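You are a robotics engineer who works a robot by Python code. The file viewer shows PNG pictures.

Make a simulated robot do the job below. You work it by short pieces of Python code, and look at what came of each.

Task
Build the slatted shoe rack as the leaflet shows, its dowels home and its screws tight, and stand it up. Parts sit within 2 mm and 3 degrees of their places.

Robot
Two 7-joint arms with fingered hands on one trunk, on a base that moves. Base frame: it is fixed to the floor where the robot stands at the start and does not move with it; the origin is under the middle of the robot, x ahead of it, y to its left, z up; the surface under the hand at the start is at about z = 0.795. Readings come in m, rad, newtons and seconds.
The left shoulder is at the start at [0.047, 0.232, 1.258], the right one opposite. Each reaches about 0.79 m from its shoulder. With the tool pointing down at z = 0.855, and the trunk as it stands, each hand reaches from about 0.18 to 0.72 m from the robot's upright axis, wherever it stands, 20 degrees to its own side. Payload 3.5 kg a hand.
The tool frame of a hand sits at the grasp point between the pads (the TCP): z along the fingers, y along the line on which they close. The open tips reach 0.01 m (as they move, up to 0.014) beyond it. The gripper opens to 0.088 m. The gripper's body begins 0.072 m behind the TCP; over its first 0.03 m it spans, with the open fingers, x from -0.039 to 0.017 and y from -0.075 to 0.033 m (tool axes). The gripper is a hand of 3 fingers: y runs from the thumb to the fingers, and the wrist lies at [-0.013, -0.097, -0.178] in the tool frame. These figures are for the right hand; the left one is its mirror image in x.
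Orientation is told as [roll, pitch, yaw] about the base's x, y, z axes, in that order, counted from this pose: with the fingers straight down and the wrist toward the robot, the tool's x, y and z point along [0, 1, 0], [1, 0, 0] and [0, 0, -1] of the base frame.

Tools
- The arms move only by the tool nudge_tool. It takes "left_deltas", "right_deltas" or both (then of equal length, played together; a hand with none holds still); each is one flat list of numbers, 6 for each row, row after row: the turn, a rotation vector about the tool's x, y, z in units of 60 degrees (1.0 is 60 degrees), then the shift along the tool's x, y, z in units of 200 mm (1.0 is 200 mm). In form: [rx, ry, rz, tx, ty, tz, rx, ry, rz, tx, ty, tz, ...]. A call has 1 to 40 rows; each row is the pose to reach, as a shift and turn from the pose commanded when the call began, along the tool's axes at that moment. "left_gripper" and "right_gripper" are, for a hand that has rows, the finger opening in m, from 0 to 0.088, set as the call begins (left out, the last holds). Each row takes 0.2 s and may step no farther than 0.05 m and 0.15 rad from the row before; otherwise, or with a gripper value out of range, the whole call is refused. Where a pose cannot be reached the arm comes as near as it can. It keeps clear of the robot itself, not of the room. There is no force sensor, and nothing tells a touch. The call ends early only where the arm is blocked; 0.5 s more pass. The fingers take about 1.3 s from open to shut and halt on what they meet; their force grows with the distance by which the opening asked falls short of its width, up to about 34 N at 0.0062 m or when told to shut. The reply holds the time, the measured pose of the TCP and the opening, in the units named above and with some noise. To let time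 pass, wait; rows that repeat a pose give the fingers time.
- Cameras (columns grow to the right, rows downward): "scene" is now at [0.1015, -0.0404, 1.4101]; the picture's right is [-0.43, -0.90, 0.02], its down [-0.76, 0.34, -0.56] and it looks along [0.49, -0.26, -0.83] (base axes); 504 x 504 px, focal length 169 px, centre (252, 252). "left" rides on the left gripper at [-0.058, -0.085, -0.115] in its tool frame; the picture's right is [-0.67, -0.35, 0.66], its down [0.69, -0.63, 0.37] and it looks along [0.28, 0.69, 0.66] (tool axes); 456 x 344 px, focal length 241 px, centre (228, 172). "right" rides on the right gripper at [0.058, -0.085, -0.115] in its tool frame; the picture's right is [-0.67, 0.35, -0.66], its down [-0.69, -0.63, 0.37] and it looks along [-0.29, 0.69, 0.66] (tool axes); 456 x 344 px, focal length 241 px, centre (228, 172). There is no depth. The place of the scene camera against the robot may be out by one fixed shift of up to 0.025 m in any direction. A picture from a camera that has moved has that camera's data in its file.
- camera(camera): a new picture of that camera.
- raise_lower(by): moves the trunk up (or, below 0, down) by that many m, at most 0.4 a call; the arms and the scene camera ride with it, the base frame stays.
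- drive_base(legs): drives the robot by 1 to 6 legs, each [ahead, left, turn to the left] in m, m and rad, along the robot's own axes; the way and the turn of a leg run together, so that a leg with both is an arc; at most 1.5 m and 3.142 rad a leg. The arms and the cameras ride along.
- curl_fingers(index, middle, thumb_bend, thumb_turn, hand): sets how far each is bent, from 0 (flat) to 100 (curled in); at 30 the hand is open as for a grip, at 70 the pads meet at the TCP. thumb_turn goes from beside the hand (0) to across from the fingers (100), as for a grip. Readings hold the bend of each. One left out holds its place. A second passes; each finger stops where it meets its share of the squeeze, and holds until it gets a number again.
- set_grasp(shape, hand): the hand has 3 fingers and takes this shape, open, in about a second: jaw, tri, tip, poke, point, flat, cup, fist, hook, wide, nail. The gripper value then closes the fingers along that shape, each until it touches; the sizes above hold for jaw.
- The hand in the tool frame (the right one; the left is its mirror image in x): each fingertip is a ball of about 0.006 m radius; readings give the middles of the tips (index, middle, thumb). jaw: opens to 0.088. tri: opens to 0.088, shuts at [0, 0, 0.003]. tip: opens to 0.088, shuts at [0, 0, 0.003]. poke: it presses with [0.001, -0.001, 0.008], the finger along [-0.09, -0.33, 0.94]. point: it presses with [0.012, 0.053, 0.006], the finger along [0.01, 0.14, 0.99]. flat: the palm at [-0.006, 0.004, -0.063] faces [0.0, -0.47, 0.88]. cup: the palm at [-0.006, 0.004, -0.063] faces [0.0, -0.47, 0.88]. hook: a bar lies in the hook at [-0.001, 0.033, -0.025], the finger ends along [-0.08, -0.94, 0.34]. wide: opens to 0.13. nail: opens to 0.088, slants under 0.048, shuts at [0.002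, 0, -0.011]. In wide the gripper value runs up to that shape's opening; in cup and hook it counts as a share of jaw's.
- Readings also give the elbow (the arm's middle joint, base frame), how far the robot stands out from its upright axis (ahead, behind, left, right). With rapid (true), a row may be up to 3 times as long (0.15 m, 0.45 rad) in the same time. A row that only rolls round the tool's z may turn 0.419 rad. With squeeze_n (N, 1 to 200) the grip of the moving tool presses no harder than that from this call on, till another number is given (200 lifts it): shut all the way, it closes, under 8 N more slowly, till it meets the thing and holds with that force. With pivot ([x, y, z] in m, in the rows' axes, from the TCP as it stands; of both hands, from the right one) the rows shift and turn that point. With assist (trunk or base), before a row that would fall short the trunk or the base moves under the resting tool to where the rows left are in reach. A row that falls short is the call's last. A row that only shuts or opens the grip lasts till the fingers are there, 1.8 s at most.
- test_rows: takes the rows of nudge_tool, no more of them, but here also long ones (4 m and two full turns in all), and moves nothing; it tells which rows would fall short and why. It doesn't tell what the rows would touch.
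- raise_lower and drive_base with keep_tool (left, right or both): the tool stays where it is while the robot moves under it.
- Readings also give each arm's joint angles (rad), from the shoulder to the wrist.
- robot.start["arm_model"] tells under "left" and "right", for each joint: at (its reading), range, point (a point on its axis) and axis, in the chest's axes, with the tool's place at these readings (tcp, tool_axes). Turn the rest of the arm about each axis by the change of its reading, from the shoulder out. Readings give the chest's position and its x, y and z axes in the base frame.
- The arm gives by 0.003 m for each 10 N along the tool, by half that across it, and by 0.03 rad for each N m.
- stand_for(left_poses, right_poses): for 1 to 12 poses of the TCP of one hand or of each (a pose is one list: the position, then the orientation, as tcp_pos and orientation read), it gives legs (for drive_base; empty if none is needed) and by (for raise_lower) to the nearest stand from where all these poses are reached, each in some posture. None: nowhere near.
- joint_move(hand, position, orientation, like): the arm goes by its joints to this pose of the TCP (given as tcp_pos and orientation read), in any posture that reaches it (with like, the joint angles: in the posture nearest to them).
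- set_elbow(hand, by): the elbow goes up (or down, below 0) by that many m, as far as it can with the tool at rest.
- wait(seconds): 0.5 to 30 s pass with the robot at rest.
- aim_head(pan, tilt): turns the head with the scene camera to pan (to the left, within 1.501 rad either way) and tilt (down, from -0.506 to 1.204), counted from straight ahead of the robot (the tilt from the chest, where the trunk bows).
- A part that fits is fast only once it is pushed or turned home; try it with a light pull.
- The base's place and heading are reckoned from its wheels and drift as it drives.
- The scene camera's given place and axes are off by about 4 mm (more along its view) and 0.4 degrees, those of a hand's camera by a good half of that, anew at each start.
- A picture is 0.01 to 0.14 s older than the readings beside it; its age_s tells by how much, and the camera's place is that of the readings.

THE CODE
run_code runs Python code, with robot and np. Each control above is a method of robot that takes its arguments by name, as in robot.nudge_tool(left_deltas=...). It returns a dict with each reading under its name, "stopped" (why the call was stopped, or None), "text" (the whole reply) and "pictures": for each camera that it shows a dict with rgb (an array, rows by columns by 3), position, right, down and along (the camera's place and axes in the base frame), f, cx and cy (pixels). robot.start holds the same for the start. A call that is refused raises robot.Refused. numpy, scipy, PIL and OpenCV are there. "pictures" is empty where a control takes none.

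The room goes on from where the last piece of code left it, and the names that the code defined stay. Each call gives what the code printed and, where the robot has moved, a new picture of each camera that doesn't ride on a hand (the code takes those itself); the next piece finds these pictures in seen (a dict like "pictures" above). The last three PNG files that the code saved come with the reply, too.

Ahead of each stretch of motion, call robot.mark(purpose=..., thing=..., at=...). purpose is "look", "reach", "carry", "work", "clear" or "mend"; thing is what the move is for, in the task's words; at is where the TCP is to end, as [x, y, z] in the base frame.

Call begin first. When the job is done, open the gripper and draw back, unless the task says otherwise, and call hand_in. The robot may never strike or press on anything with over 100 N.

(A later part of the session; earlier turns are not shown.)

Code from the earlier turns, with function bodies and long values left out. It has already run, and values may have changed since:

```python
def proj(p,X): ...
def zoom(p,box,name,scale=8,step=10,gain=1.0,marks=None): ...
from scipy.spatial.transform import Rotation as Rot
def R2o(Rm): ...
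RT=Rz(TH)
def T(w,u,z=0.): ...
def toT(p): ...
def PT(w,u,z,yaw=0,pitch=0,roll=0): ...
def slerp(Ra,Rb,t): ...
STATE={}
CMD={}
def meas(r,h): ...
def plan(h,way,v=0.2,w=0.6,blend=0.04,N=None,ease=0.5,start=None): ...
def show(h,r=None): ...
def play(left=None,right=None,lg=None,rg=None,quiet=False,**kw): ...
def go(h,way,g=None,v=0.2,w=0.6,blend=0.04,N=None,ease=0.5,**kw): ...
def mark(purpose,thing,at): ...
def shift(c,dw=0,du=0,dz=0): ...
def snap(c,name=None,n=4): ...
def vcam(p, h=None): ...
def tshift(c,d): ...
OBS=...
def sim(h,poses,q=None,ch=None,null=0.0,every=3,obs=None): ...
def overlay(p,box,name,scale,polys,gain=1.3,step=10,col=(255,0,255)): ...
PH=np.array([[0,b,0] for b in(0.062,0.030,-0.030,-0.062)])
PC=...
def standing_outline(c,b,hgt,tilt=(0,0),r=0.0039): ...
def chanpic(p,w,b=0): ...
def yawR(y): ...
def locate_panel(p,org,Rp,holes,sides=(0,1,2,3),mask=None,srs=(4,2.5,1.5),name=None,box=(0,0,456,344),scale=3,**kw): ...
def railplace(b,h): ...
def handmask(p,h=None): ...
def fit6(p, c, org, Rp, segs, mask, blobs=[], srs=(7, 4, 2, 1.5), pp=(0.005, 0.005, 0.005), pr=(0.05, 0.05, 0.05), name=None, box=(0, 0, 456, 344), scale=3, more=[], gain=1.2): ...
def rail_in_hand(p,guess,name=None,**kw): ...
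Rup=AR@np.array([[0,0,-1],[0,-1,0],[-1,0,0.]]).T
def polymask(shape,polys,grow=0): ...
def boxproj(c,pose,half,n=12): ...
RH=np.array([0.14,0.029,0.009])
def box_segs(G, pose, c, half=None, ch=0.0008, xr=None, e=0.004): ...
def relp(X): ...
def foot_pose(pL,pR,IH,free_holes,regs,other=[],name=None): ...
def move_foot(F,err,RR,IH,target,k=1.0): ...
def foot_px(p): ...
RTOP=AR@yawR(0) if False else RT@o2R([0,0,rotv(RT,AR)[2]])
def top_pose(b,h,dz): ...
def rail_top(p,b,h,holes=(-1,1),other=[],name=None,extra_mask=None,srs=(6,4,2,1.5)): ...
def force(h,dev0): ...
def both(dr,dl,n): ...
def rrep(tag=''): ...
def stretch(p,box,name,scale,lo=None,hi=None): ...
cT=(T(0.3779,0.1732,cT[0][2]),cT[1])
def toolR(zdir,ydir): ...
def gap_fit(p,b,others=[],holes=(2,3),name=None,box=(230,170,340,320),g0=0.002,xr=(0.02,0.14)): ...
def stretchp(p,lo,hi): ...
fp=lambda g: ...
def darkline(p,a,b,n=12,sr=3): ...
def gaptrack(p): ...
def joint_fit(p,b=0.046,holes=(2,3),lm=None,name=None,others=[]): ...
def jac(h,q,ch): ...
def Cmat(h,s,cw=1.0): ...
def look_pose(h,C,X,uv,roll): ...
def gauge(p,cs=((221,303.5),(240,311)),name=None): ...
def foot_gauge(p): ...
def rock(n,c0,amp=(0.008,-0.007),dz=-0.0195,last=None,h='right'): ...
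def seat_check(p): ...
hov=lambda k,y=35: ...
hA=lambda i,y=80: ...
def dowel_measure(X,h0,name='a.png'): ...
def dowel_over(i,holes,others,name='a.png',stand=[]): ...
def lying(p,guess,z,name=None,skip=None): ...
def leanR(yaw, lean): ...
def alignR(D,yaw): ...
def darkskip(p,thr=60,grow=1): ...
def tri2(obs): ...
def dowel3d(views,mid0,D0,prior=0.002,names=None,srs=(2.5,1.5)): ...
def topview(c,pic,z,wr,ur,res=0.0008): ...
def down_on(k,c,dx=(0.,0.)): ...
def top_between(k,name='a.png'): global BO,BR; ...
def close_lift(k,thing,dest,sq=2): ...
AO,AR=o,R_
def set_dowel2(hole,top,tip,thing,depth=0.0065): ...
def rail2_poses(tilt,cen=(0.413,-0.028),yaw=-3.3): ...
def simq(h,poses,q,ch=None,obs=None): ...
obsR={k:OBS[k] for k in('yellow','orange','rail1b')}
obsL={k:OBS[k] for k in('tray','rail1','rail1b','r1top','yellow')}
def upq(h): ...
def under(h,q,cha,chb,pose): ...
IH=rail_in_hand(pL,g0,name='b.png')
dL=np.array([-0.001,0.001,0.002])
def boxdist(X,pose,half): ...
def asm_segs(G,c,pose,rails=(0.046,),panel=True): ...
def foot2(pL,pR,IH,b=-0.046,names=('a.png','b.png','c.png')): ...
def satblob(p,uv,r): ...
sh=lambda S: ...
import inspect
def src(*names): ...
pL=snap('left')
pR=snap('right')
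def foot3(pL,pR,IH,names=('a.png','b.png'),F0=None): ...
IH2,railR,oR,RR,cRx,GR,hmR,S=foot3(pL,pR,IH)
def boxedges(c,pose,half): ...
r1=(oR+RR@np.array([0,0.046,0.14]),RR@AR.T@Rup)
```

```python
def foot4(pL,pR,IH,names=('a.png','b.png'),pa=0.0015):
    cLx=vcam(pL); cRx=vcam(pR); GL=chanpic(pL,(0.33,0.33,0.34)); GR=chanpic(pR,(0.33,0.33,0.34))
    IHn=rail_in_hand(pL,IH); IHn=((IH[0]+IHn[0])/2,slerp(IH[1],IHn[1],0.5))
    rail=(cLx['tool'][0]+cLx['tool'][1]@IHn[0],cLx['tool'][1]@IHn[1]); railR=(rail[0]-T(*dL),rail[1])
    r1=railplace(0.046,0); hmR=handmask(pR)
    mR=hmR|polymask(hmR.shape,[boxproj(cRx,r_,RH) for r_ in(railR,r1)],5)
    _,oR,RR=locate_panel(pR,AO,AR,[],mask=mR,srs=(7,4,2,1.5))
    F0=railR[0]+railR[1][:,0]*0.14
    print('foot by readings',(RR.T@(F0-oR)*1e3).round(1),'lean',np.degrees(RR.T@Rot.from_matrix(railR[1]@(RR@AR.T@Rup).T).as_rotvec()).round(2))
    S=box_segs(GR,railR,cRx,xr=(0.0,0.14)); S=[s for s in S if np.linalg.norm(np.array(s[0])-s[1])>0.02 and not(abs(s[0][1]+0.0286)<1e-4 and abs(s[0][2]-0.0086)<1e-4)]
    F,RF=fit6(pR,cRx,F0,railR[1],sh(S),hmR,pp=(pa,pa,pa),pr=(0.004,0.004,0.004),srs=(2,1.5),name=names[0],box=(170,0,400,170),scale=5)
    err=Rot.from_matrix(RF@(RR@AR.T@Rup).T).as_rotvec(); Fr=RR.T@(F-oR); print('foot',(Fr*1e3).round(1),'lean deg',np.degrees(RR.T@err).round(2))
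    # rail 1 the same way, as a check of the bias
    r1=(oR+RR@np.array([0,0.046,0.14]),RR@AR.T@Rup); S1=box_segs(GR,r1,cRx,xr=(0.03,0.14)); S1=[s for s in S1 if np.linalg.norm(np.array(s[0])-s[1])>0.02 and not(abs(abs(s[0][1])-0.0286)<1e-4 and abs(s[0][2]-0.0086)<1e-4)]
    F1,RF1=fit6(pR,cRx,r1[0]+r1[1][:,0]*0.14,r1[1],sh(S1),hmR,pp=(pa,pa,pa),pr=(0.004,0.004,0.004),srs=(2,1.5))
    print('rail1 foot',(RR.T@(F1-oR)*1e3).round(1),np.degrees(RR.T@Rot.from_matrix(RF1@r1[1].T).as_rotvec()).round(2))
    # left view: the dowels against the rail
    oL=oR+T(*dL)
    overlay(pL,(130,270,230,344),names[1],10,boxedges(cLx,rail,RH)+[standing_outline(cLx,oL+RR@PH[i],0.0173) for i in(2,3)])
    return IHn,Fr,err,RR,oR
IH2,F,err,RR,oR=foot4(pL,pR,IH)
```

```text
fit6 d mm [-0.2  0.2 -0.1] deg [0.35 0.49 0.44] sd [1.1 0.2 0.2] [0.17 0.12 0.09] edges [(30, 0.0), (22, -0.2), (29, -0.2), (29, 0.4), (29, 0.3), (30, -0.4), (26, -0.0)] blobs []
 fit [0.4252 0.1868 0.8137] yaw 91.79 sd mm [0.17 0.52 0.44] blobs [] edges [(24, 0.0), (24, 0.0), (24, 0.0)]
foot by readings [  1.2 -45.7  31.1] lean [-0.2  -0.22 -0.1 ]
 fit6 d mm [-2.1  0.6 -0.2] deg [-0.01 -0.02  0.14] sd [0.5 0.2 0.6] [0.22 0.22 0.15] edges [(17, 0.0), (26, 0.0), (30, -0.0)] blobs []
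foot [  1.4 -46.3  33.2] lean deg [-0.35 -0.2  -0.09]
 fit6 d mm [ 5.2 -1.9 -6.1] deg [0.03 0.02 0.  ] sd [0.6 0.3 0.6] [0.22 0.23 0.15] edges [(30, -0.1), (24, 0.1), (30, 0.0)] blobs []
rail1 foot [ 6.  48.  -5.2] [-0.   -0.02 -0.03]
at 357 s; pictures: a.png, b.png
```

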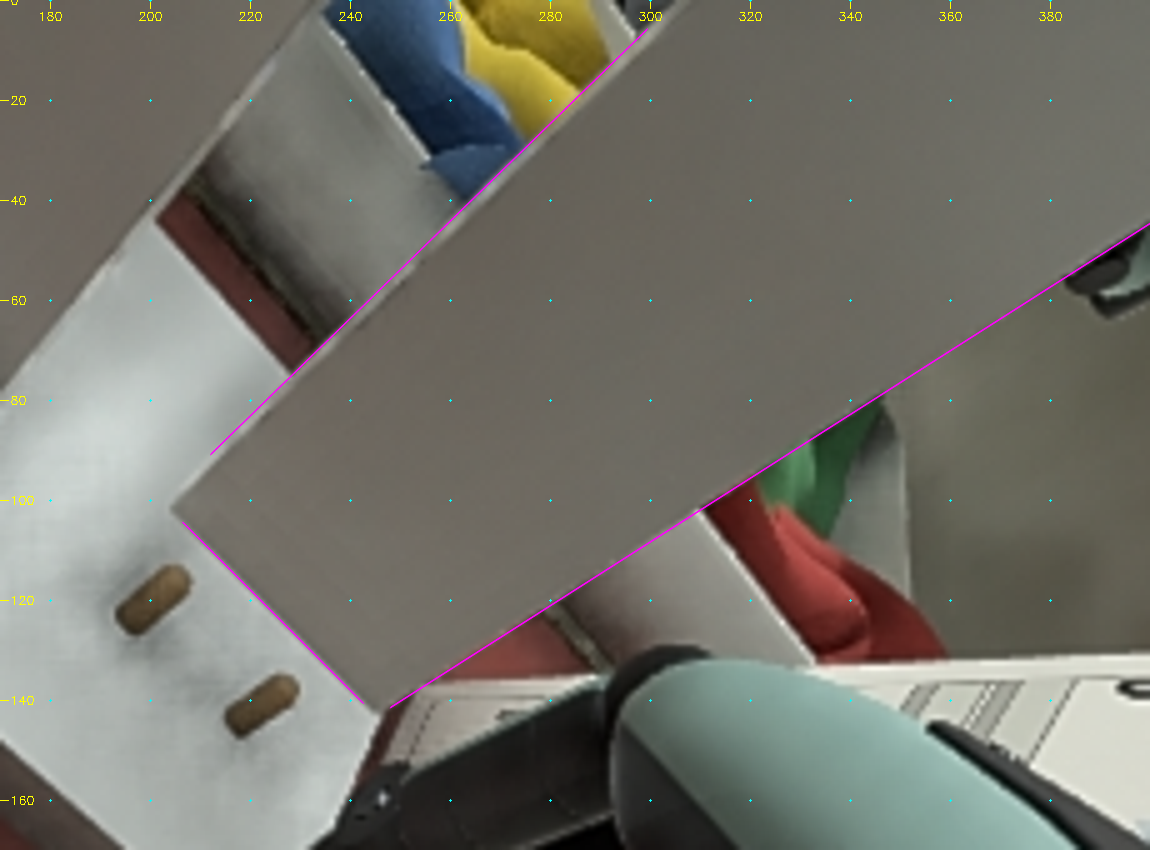

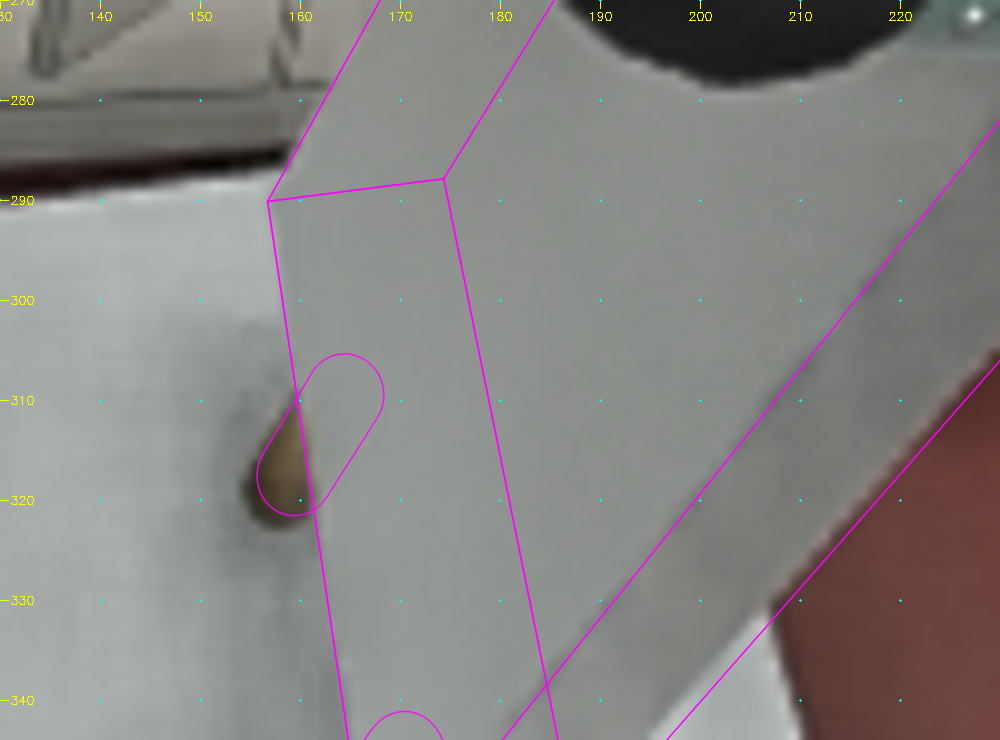

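```python
IH=IH2; F=np.array([0.0009,-0.0462,0.0325]); err=RR@np.radians([-0.25,-0.15,-0.05])
tgt=move_foot(F,err,RR,IH,(0,-0.046,0.0205))
mark('carry','far rail',move_foot(F,err,RR,IH,(0,-0.046,0.0144))[0])
go('left',[tgt],N=2)
pL=snap('left'); pR=snap('right')
IH2,F,err,RR,oR=foot4(pL,pR,IH)
```

```text
left t=357.8 T [0.469  0.1949 0.9766] rpy [-72.1  -0.3   1.9] dev mm [-1.   0.4  1.1] deg [ 0.14 -0.25 -0.18] grip 0.0463 elb [0.09 0.46 1.  ] q [ 0.94  0.82 -0.71  1.54  2.17 -0.66  0.61] 
 fit6 d mm [0.1 0.1 0.2] deg [-0.3   0.15 -0.79] sd [1.  0.2 0.2] [0.17 0.11 0.09] edges [(28, -0.0), (29, -0.2), (30, -0.2), (29, 0.6), (29, 0.2), (29, -0.3), (30, 0.0)] blobs []
 fit [0.4251 0.1868 0.8139] yaw 91.79 sd mm [0.17 0.52 0.44] blobs [] edges [(24, -0.0), (24, -0.0), (24, -0.0)]
foot by readings [  1.5 -45.   18.8] lean [ 0.21 -0.27  0.02]
 fit6 d mm [-1.6 -0.  -0.4] deg [ 0.    0.16 -0.04] sd [0.6 0.3 0.7] [0.22 0.28 0.15] edges [(24, 0.2), (27, 0.0), (29, -0.1)] blobs []
foot [  1.8 -45.   20.3] lean deg [ 0.25 -0.43  0.02]
 fit6 d mm [ 2.5 -0.8 -3. ] deg [ 0.01  0.01 -0.13] sd [1.2 0.5 1.3] [0.22 0.23 0.22] edges [(30, -0.1), (21, 1.2), (30, 0.0)] blobs []
rail1 foot [ 3.  46.8 -2.5] [ 0.13 -0.01 -0.01]
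at 358 s; pictures: scene, a.png, b.png
```

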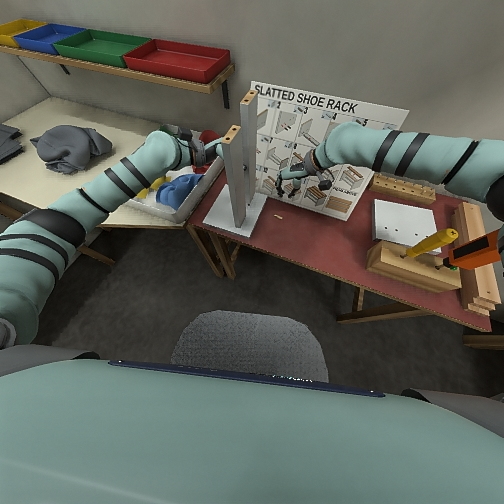

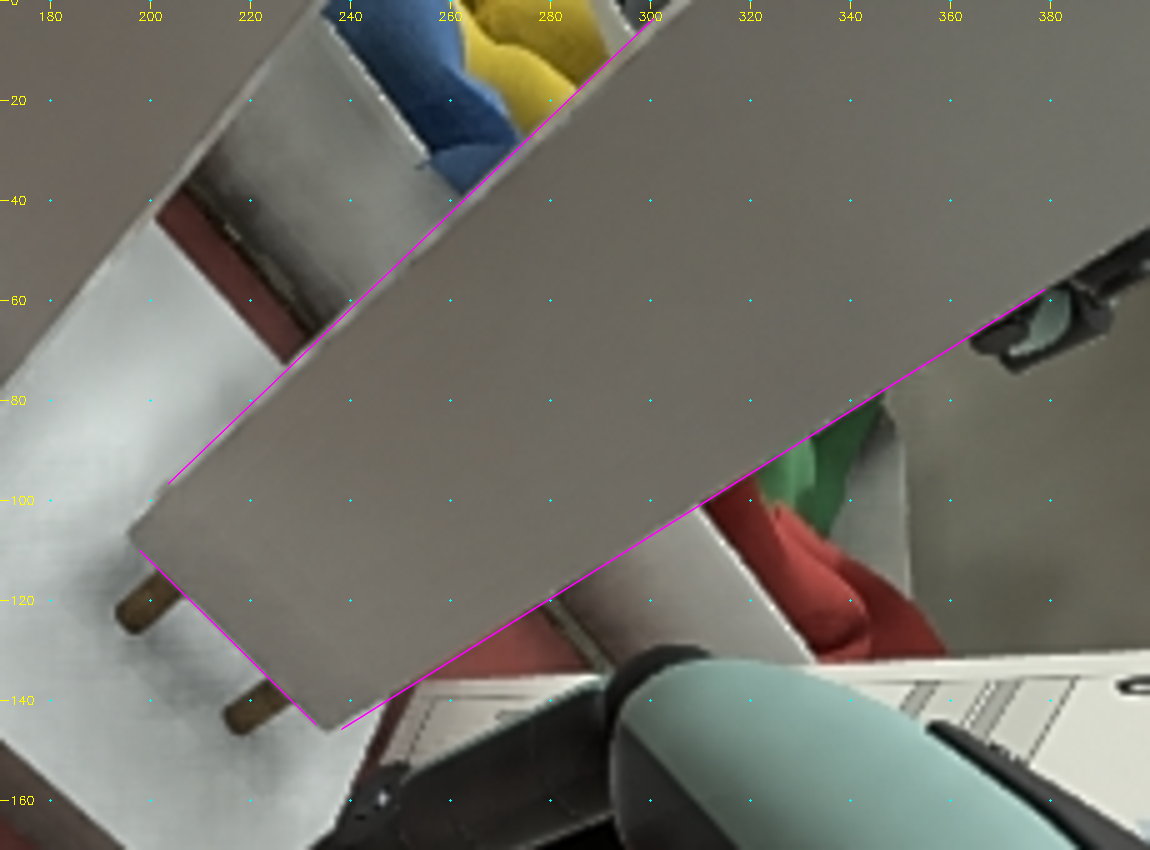

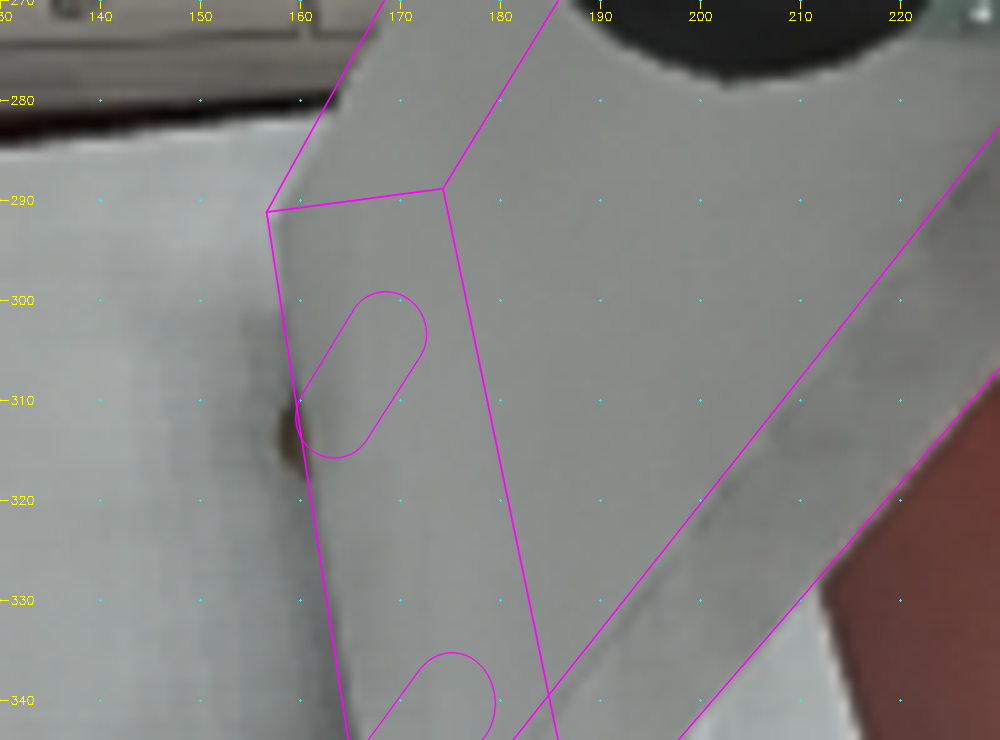

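```python
IH=((IH[0]+IH2[0])/2,slerp(IH[1],IH2[1],0.5)); F=np.array([0.0004,-0.0452,0.0203]); err=RR@np.radians([0.1,-0.2,0.0])
t1=move_foot(F,err,RR,IH,(0,-0.046,0.0185)); t2=move_foot(F,err,RR,IH,(0,-0.046,0.0135))
devL=(meas(STATE,'left')[0]-CMD['left'][0])[2]
play(left=[t1,t1,(0.5*(t1[0]+t2[0]),t2[1]),t2])
print('force',force('left',devL),STATE['left_fingertips'])
pL=snap('left'); pR=snap('right')
IH2,F,err,RR,oR=foot4(pL,pR,IH)
```

```text
left t=358.9 T [0.4703 0.1948 0.9701] rpy [-72.2  -0.3   2. ] dev mm [-0.3  0.2  1.4] deg [ 0.28 -0.14 -0.12] grip 0.0463 elb [0.09 0.45 1.  ] q [ 0.93  0.81 -0.7   1.52  2.18 -0.67  0.58] 
force 1.0547772411310479 [[-0.0074, 0.0328, 0.0042], [0.0082, 0.033, 0.0029], [-0.0011, -0.0303, 0.0035]]
 fit6 d mm [0.1 0.2 0.3] deg [-0.33 -0.25 -0.39] sd [1.  0.2 0.2] [0.18 0.1  0.08] edges [(29, -0.0), (29, -0.2), (30, -0.1), (26, 0.5), (28, 0.2), (29, -0.3), (29, 0.0)] blobs []
 fit [0.4252 0.1868 0.8138] yaw 91.79 sd mm [0.17 0.52 0.44] blobs [] edges [(24, -0.0), (24, -0.0), (24, 0.0)]
foot by readings [  0.7 -46.3  12.4] lean [ 0.18 -0.04  0.14]
 fit6 d mm [-2.   0.1 -0.7] deg [0.   0.07 0.09] sd [0.6 0.3 0.6] [0.22 0.23 0.15] edges [(22, 0.0), (26, -0.0), (29, -0.1)] blobs []
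foot [  1.4 -46.3  14.4] lean deg [ 0.09 -0.11  0.14]
 fit6 d mm [ 5.6 -2.1 -6.5] deg [ 0.02  0.02 -0.04] sd [0.6 0.2 0.6] [0.22 0.23 0.15] edges [(29, -0.1), (23, 0.1), (30, -0.0)] blobs []
rail1 foot [ 6.4 48.1 -5.6] [ 0.04 -0.02 -0.02]
at 359 s; pictures: scene, a.png, b.png
```

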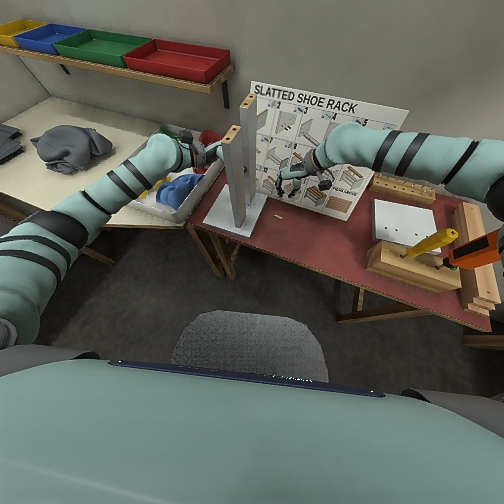

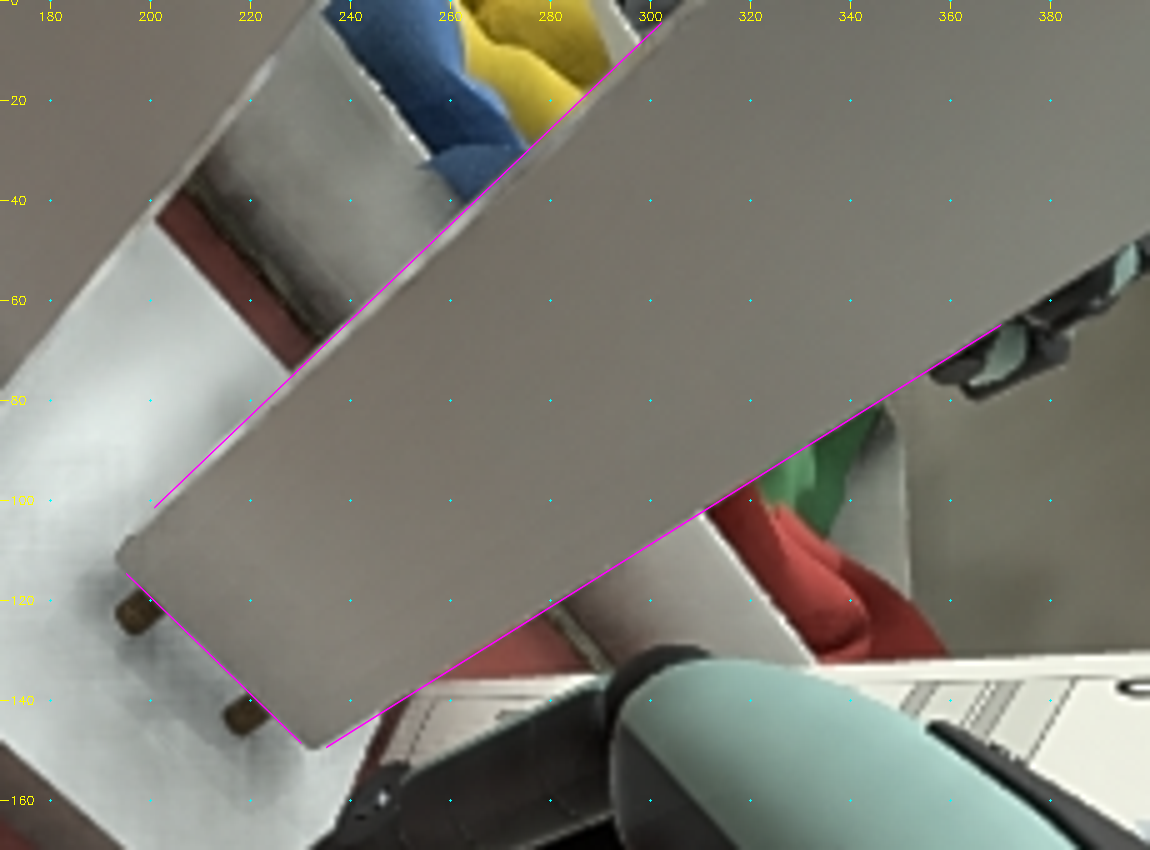

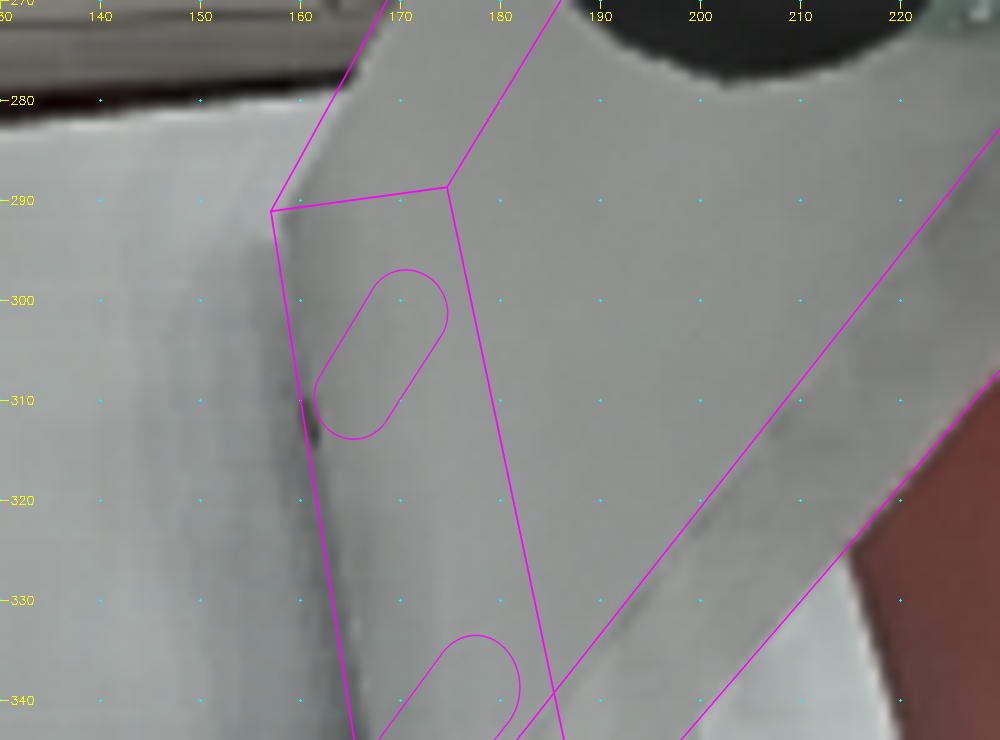

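```python
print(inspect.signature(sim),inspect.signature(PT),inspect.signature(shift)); print(RTOP, np.degrees(R2o(RT.T@RTOP)) if 'R2o' in globals() else '')
print(OBS); print(obsR); print(obsL)
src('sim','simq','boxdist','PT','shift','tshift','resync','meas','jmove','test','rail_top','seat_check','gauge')
print('cT',toT(cT[0]),'top1',toT(top_pose(0.046,0,0)[0]),'top2',toT(top_pose(-0.046,0.014,0)[0]))
```

```text
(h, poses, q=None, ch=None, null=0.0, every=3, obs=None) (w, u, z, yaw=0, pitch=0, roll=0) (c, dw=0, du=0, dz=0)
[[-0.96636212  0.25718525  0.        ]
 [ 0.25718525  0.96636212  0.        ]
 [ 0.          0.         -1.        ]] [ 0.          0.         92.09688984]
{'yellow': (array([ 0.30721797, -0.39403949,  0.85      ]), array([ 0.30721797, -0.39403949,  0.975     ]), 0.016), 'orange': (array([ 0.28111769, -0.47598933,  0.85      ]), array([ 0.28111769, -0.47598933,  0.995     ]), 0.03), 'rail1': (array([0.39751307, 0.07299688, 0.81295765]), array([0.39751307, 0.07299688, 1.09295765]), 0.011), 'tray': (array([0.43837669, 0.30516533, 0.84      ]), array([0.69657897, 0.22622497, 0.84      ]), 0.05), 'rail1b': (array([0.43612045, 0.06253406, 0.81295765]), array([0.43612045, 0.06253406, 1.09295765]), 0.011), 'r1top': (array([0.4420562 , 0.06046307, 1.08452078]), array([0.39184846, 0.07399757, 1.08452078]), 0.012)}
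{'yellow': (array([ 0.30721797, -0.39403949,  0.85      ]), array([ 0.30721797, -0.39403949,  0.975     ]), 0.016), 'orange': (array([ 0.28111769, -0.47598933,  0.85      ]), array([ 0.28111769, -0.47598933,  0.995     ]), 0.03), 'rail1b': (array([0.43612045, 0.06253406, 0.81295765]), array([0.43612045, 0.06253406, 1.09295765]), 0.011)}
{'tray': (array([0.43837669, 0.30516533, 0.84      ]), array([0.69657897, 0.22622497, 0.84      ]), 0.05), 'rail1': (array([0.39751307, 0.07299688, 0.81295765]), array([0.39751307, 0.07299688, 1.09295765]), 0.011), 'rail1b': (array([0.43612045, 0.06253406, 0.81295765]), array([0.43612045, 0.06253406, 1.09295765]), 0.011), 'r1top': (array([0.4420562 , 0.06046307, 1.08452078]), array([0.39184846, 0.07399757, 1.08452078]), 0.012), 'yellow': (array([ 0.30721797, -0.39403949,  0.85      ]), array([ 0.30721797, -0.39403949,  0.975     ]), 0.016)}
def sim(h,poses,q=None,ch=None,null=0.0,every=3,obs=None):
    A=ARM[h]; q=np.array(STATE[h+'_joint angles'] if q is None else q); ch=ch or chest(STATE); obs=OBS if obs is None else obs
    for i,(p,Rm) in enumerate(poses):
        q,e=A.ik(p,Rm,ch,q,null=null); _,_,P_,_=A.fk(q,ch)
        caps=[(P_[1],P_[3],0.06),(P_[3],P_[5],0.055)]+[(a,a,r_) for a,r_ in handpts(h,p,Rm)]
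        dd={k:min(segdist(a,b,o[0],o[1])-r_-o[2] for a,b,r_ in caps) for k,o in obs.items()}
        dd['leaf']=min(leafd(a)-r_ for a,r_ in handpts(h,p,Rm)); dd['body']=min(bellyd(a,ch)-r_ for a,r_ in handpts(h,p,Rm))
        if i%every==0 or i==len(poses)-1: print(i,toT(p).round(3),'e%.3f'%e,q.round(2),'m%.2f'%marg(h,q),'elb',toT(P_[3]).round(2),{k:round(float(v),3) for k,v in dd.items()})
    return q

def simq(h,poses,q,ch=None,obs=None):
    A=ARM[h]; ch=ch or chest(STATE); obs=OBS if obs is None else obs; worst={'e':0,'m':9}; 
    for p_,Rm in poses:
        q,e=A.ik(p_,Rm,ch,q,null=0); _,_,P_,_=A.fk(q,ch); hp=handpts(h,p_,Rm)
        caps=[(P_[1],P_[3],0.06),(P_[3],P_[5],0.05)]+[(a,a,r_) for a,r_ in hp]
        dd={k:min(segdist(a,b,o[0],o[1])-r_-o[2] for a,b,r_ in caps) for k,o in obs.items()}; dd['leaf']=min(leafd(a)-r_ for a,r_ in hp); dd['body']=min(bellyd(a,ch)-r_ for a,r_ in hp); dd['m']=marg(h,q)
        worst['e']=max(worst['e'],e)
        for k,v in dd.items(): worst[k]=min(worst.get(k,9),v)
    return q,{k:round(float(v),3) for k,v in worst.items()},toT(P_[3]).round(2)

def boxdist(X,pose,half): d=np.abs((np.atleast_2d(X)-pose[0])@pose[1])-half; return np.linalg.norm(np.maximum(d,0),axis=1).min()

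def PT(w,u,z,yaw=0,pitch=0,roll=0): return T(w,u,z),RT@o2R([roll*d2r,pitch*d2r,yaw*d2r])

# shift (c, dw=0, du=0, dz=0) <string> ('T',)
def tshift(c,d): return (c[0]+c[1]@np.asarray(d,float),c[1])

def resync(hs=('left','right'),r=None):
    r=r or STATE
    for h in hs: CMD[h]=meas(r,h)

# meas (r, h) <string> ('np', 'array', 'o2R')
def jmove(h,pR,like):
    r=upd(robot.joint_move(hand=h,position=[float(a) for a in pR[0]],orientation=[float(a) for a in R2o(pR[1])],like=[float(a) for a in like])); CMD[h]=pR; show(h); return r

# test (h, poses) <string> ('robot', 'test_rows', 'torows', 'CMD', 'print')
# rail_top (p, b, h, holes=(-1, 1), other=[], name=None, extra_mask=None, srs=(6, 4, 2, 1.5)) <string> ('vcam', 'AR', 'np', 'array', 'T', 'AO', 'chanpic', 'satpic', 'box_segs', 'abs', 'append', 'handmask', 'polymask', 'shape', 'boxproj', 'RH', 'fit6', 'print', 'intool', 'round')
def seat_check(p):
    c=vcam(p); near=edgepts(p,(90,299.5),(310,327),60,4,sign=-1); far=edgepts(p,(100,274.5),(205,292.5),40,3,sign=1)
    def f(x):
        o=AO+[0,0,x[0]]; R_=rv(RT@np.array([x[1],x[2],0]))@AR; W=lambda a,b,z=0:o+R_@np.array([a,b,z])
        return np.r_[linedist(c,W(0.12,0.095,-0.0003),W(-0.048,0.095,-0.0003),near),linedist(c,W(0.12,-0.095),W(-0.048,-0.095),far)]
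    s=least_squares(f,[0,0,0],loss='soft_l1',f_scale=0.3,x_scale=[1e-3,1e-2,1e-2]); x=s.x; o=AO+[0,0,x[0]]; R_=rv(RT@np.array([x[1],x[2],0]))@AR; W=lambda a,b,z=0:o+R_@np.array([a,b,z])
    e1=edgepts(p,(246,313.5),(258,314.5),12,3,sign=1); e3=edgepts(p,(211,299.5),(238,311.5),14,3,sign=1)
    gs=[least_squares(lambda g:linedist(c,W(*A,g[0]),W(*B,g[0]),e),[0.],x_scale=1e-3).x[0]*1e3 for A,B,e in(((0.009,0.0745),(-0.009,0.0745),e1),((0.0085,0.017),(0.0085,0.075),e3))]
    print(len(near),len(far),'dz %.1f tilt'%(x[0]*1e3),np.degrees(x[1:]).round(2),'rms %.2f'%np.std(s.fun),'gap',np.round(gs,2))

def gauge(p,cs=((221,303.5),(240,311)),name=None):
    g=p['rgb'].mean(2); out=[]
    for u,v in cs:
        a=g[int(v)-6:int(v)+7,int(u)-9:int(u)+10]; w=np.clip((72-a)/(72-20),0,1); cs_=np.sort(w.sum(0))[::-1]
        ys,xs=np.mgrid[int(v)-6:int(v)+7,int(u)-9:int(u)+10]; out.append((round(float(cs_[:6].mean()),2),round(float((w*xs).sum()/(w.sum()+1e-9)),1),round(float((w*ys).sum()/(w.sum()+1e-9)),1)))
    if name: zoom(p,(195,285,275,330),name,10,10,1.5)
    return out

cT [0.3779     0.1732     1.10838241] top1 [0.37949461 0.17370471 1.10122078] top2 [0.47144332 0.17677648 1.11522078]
at 359 s; pictures: none, as the robot has not moved
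```

```python
for k_,b_ in(('rail2',-0.028),('rail2b',-0.064)):
    OBS[k_]=(AO+AR@np.array([0,b_,0]),AO+AR@np.array([0,b_,0.285]),0.011)
hT=top_pose(-0.046,0.014,0.012)
way=[PT(0.485,0.075,1.04,90),PT(0.478,0.10,1.135,91),shift(hT,du=-0.02,dz=0.008),hT]
ps=plan('right',way,v=0.22)
print(len(ps)); q=sim('right',ps,every=1)
```

```text
10
0 [0.494 0.075 0.879] e0.000 [ 1.49  0.86 -1.42  1.46  2.07 -0.86 -0.27] m0.79 elb [ 0.38 -0.27  1.12] {'yellow': 0.076, 'orange': 0.076, 'rail1': 0.126, 'tray': 0.253, 'rail1b': 0.094, 'r1top': 0.141, 'rail2': 0.061, 'rail2b': 0.052, 'leaf': 0.056, 'body': 0.343}
1 [0.493 0.075 0.906] e0.000 [ 1.53  0.89 -1.41  1.49  2.11 -0.91 -0.23] m0.75 elb [ 0.38 -0.27  1.14] {'yellow': 0.091, 'orange': 0.087, 'rail1': 0.124, 'tray': 0.261, 'rail1b': 0.093, 'r1top': 0.125, 'rail2': 0.06, 'rail2b': 0.052, 'leaf': 0.071, 'body': 0.338}
2 [0.49  0.075 0.949] e0.000 [ 1.6   0.93 -1.39  1.52  2.18 -0.98 -0.19] m0.69 elb [ 0.38 -0.28  1.16] {'yellow': 0.114, 'orange': 0.105, 'rail1': 0.122, 'tray': 0.277, 'rail1b': 0.091, 'r1top': 0.106, 'rail2': 0.059, 'rail2b': 0.052, 'leaf': 0.095, 'body': 0.329}
3 [0.488 0.075 0.994] e0.000 [ 1.68  0.95 -1.37  1.53  2.26 -1.06 -0.16] m0.61 elb [ 0.37 -0.28  1.19] {'yellow': 0.137, 'orange': 0.125, 'rail1': 0.12, 'tray': 0.298, 'rail1b': 0.089, 'r1top': 0.093, 'rail2': 0.058, 'rail2b': 0.053, 'leaf': 0.119, 'body': 0.32}
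4 [0.485 0.077 1.038] e0.000 [ 1.76  0.96 -1.35  1.51  2.34 -1.15 -0.12] m0.52 elb [ 0.37 -0.28  1.21] {'yellow': 0.16, 'orange': 0.146, 'rail1': 0.116, 'tray': 0.321, 'rail1b': 0.085, 'r1top': 0.079, 'rail2': 0.055, 'rail2b': 0.05, 'leaf': 0.144, 'body': 0.312}
5 [0.482 0.086 1.082] e0.000 [ 1.84  0.95 -1.33  1.45  2.42 -1.24 -0.09] m0.44 elb [ 0.37 -0.27  1.23] {'yellow': 0.181, 'orange': 0.17, 'rail1': 0.111, 'tray': 0.343, 'rail1b': 0.08, 'r1top': 0.077, 'rail2': 0.049, 'rail2b': 0.045, 'leaf': 0.169, 'body': 0.31}
6 [0.478 0.103 1.123] e0.000 [ 1.92  0.89 -1.32  1.36  2.49 -1.34 -0.05] m0.37 elb [ 0.36 -0.25  1.25] {'yellow': 0.201, 'orange': 0.195, 'rail1': 0.115, 'tray': 0.36, 'rail1b': 0.086, 'r1top': 0.086, 'rail2': 0.057, 'rail2b': 0.055, 'leaf': 0.192, 'body': 0.313}
7 [0.473 0.142 1.135] e0.000 [ 1.97  0.77 -1.32  1.23  2.51 -1.36 -0.04] m0.35 elb [ 0.36 -0.21  1.25] {'yellow': 0.213, 'orange': 0.217, 'rail1': 0.104, 'tray': 0.341, 'rail1b': 0.071, 'r1top': 0.069, 'rail2': 0.037, 'rail2b': 0.037, 'leaf': 0.202, 'body': 0.32}
8 [0.471 0.168 1.131] e0.000 [ 1.98  0.68 -1.33  1.14  2.5  -1.36 -0.05] m0.36 elb [ 0.36 -0.18  1.25] {'yellow': 0.218, 'orange': 0.228, 'rail1': 0.094, 'tray': 0.319, 'rail1b': 0.058, 'r1top': 0.056, 'rail2': 0.017, 'rail2b': 0.017, 'leaf': 0.202, 'body': 0.326}
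9 [0.471 0.177 1.127] e0.000 [ 1.98  0.65 -1.33  1.12  2.49 -1.35 -0.06] m0.37 elb [ 0.36 -0.17  1.25] {'yellow': 0.219, 'orange': 0.231, 'rail1': 0.092, 'tray': 0.311, 'rail1b': 0.055, 'r1top': 0.053, 'rail2': 0.011, 'rail2b': 0.011, 'leaf': 0.2, 'body': 0.328}
at 359 s; pictures: none, as the robot has not moved
```

```python
mark('reach','far rail (top end, to press it home)',top_pose(-0.046,0.014,0)[0])
play(right=ps)
pR=snap('right')
res=rail_top(pR,-0.046,0.014,name='a.png'); print(res)
print(STATE['right_fingertips'])
```

```text
right t=361.2 T [0.4707 0.1783 1.1279] rpy [ 0.1  0.3 91.8] dev mm [-0.7  1.5  0.7] deg [-0.35  0.05 -0.33] grip 0.0131 elb [ 0.36 -0.17  1.25] q [ 2.    0.66 -1.34  1.12  2.5  -1.35 -0.04] 
 fit6 d mm [-3.   0.8 -1. ] deg [ 0.04 -0.22 -0.15] sd [0.8 0.2 0.5] [0.25 0.25 0.13] edges [(22, 0.1), (24, 0.2), (22, 0.2), (29, 0.0), (30, 0.1), (30, -0.1)] blobs [[-0.2, -0.4]]
 top in tool [-0.0014  0.0121  0.0183]
({'position': array([ 0.42204694, -0.03310997,  1.24552993]), 'right': array([0.73781755, 0.16585971, 0.6543056 ]), 'down': array([ 0.49711313, -0.78925444, -0.36049406]), 'along': array([ 0.45662216,  0.59124274, -0.66477682]), 'f': 240.9, 'cx': 228.0, 'cy': 172.0, 'age_s': 0.071, 'rgb': array([[[ 60.75,  59.  ,  54.75],
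        [ 61.5 ,  59.25,  54.75],
        [ 62.  ,  60.25,  55.  ],
        ...,
        [ 76.  ,  76.25,  67.  ],
        [ 81.5 ,  80.75,  71.75],
        [ 84.  ,  83.25,  73.5 ]],

       [[ 59.  ,  57.25,  52.5 ],
        [ 61.  ,  59.  ,  54.25],
        [ 63.25,  61.25,  56.25],
        ...,
        [ 84.75,  84.75,  75.25],
        [ 85.5 ,  84.75,  75.5 ],
        [ 85.5 ,  85.  ,  75.5 ]],

       [[ 58.25,  56.  ,  51.25],
        [ 60.25,  58.  ,  52.75],
        [ 61.25,  59.  ,  54.  ],
        ...,
        [ 86.75,  86.5 ,  76.75],
        [ 86.5 ,  86.  ,  76.75],
        [ 87.5 ,  87.  ,  77.25]],

       ...,

       [[185.5 , 162.25, 123.25],
        [180.75, 157.25, 118.5 ],
        [175.  , 151.75, 114.25],
        ...,
        [ 42.5 ,  39.75,  36.75],
        [ 44.  ,  41.  ,  38.25],
        [ 43.5 ,  41.  ,  37.75]],

       [[181.5 , 157.75, 118.  ],
        [171.5 , 147.5 , 109.25],
        [159.  , 135.25, 100.  ],
        ...,
        [ 43.  ,  40.25,  37.25],
        [ 43.  ,  40.25,  37.  ],
        [ 43.75,  41.  ,  37.75]],

       [[180.5 , 155.5 , 114.75],
        [155.  , 130.5 ,  92.25],
        [126.5 , 102.5 ,  69.5 ],
        ...,
        [ 44.  ,  40.75,  38.25],
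        [ 43.5 ,  40.5 ,  37.75],
        [ 43.  ,  40.5 ,  37.  ]]], shape=(344, 456, 3), dtype=float32), 'tcp': (array([0.5023, 0.0329, 1.1279]), array([[-0.96488157,  0.26267299, -0.00254094],
       [ 0.26268337,  0.96486626, -0.00552659],
       [ 0.00099998, -0.00599996, -0.9999815 ]])), 'cmd': (array([0.50252793, 0.0312155 , 1.12722078]), array([[-0.96636212,  0.25718525,  0.        ],
       [ 0.25718525,  0.96636212,  0.        ],
       [ 0.        ,  0.        , -1.        ]])), 'tips': array([[ 0.008 ,  0.0128,  0.0037],
       [-0.0072,  0.0123,  0.0036],
       [ 0.0005, -0.0128,  0.002 ]]), 'base': [-0.0699, -0.0014, 0.0], 'cam': 'right', 'tool': (array([0.5023, 0.0329, 1.1279]), array([[-9.64837272e-01,  2.62842015e-01, -1.76477683e-03],
       [ 2.62847888e-01,  9.64819555e-01, -5.84925118e-03],
       [ 1.65262231e-04, -6.10744341e-03, -9.99981336e-01]]))}, array([0.5067899 , 0.04409792, 1.10950476]), array([[-0.00345715,  0.96533527, -0.26099015],
       [-0.00303906, -0.26100065, -0.96533384],
       [-0.99998941, -0.00254414,  0.00383603]]))
[[0.008, 0.0128, 0.0037], [-0.0072, 0.0123, 0.0036], [0.0005, -0.0128, 0.002]]
at 361 s; pictures: scene, a.png
```

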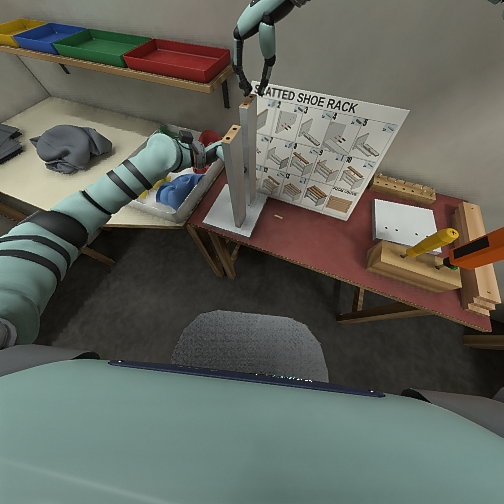

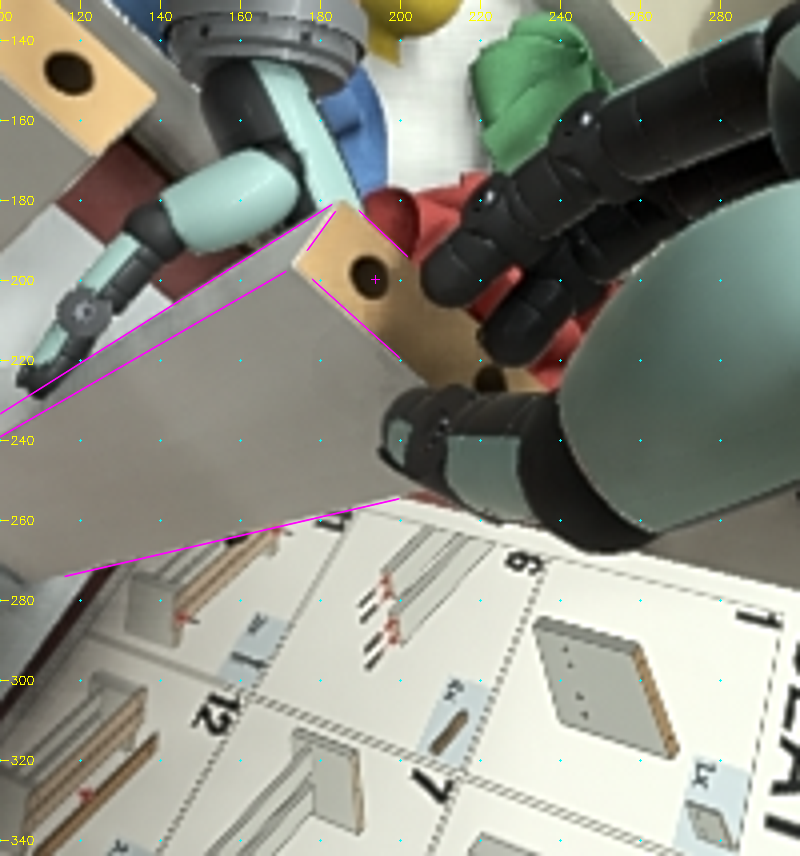

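```python
cT=tshift(CMD['right'],(-0.0016,-0.0004,0.0086)); cl=CMD['left']
dev0=(meas(STATE,'right')[0]-CMD['right'][0])[2]; devL=(meas(STATE,'left')[0]-CMD['left'][0])[2]
zR0=STATE['right_tcp_pos'][2]-0.0086
mark('work','far rail (press home on its dowels)',shift(cT,dz=-0.0144)[0])
rr=[shift(cT,dz=0.003),shift(cT,dz=-0.003),shift(cT,dz=-0.010),shift(cT,dz=-0.016),shift(cT,dz=-0.021)]
ll=[cl,shift(cl,dz=-0.001),shift(cl,dz=-0.003),shift(cl,dz=-0.006),shift(cl,dz=-0.009)]
play(left=ll,right=rr)
print('FR %.0f FL %.0f sunk %.1f'%(force('right',dev0),2*force('left',devL),(zR0-STATE['right_tcp_pos'][2])*1e3),STATE['left_fingertips']); rrep()
```

```text
left t=362.6 T [0.4681 0.1955 0.964 ] rpy [-72.4  -0.3   1.8] dev mm [-2.5  0.8  4.3] deg [ 0.1  -0.15 -0.29] grip 0.0463 elb [0.09 0.45 0.99] q [ 0.92  0.79 -0.7   1.5   2.19 -0.68  0.56] 
right t=362.6 T [0.4699 0.1796 1.11  ] rpy [ 0. -1. 92.] dev mm [-3.1  3.2 12.4] deg [ 0.97  0.03 -0.1 ] grip 0.0138 elb [ 0.36 -0.18  1.24] q [ 1.95  0.66 -1.33  1.15  2.46 -1.3  -0.07] 
FR 39 FL 22 sunk 9.3 [[-0.0081, 0.0333, 0.0042], [0.0082, 0.033, 0.0029], [0.0, -0.0307, 0.0039]]
 F 39 tip [0.4703 0.1902 1.1081] dev [-3.1  3.2 12.4] ang [ 0.97  0.03 -0.1 ] [[0.0073, 0.0103, 0.002], [-0.0089, 0.0108, 0.0022]]
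at 363 s; pictures: scene
```

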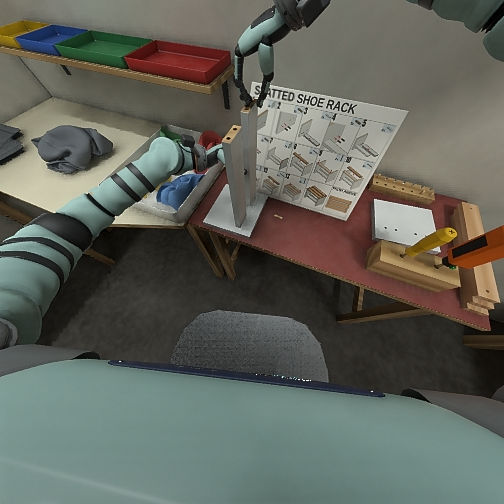

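```python
rr=[shift(cT,dz=-0.025,dw=0.001),shift(cT,dz=-0.029,dw=0.001)]
ll=[shift(cl,dz=-0.012),shift(cl,dz=-0.0145)]
play(left=ll,right=rr)
print('FR %.0f FL %.0f sunk %.1f'%(force('right',dev0),2*force('left',devL),(zR0-STATE['right_tcp_pos'][2])*1e3),STATE['left_fingertips']); rrep()
```

```text
left t=363.3 T [0.4691 0.1954 0.9596] rpy [-72.5  -0.3   1.8] dev mm [-1.5  0.7  5.4] deg [-0.01 -0.21 -0.29] grip 0.0465 elb [0.09 0.44 0.99] q [ 0.91  0.77 -0.69  1.48  2.2  -0.69  0.54] 
right t=363.3 T [0.4707 0.1778 1.107 ] rpy [ 0.1 -1.2 92.1] dev mm [-3.4  1.3 17.4] deg [1.2  0.1  0.02] grip 0.0132 elb [ 0.36 -0.18  1.23] q [ 1.93  0.66 -1.32  1.15  2.45 -1.29 -0.08] 
FR 56 FL 29 sunk 12.3 [[-0.0081, 0.0333, 0.0042], [0.0082, 0.033, 0.0029], [-0.0011, -0.0306, 0.003]]
 F 56 tip [0.4708 0.1886 1.1042] dev [-3.4  1.3 17.4] ang [1.2  0.1  0.02] [[0.0064, 0.0107, 0.0032], [-0.0075, 0.0108, 0.0029]]
at 363 s; pictures: scene
```

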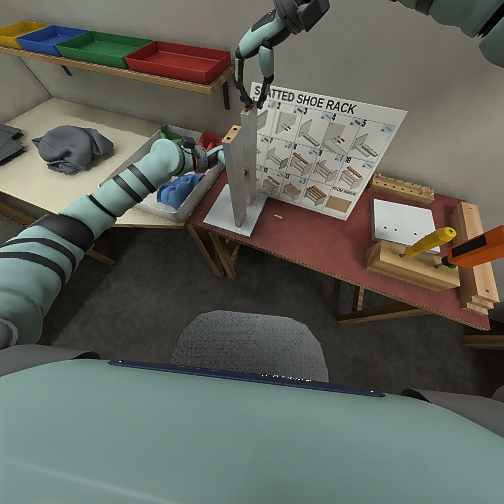

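```python
def rock2(n,dr,dl,amp=(0.007,-0.006),w0=0.001,last=None):
    R_=[];L_=[];ds=list(amp)*n
    if last is not None: ds.append(last)
    cr,cL_=CMD['right'],CMD['left']
    for dw in ds:
        a=shift(cT,dw=w0+dw,dz=-dr); b=shift(cl,dw=0.48*dw,dz=-dl)
        R_+=[((cr[0]+a[0])/2,a[1]),a,a]; L_+=[((cL_[0]+b[0])/2,b[1]),b,b]; cr,cL_=a,b
    play(left=L_,right=R_)
    print('FR %.0f FL %.0f left sunk %.1f'%(force('right',dev0),2*force('left',devL),(0.9701-STATE['left_tcp_pos'][2])*1e3),STATE['left_fingertips']); rrep()
rock2(2,0.0295,0.015,last=0.0)
```

```text
left t=366.6 T [0.4688 0.1956 0.9583] rpy [-72.5  -0.3   1.9] dev mm [-1.8  0.9  4.6] deg [-0.01 -0.21 -0.18] grip 0.0458 elb [0.09 0.44 0.99] q [ 0.92  0.78 -0.69  1.49  2.19 -0.69  0.55] 
right t=366.6 T [0.4708 0.1792 1.1056] rpy [-0.3 -1.3 92. ] dev mm [-3.3  2.7 16.5] deg [ 1.33 -0.3  -0.1 ] grip 0.0149 elb [ 0.36 -0.18  1.24] q [ 1.96  0.67 -1.35  1.16  2.46 -1.28 -0.08] 
FR 53 FL 24 left sunk 11.8 [[-0.0084, 0.0342, 0.0031], [0.0066, 0.0344, 0.0027], [-0.0011, -0.0306, 0.003]]
 F 53 tip [0.4701 0.1922 1.1027] dev [-3.3  2.7 16.5] ang [ 1.33 -0.3  -0.1 ] [[0.0079, 0.0133, 0.0028], [-0.0074, 0.0127, 0.0036]]
at 367 s; pictures: scene
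```

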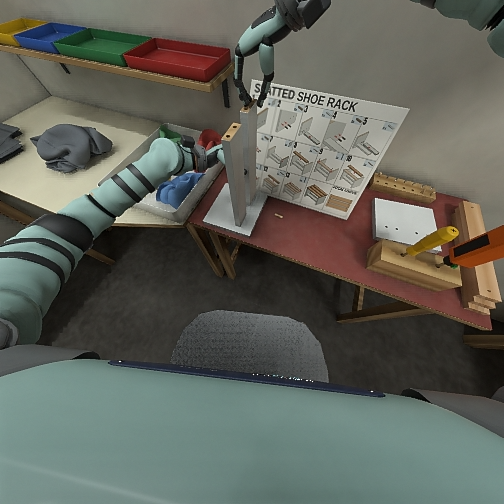

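```python
pR=snap('right'); res=rail_top(pR,-0.046,0.003,name='a.png')
pL=snap('left'); zoom(pL,(100,200,300,344),'b.png',5,20,1.3)
```

```text
fit6 d mm [-4.8 -1.3  2.3] deg [ 0.77 -0.68 -0.14] sd [0.8 0.2 0.5] [0.5  0.31 0.13] edges [(27, -0.1), (26, 0.4), (19, -0.1), (30, 0.0), (30, 0.1), (30, -0.1)] blobs []
 top in tool [0.0008 0.0077 0.0055]
at 367 s; pictures: a.png, b.png
```

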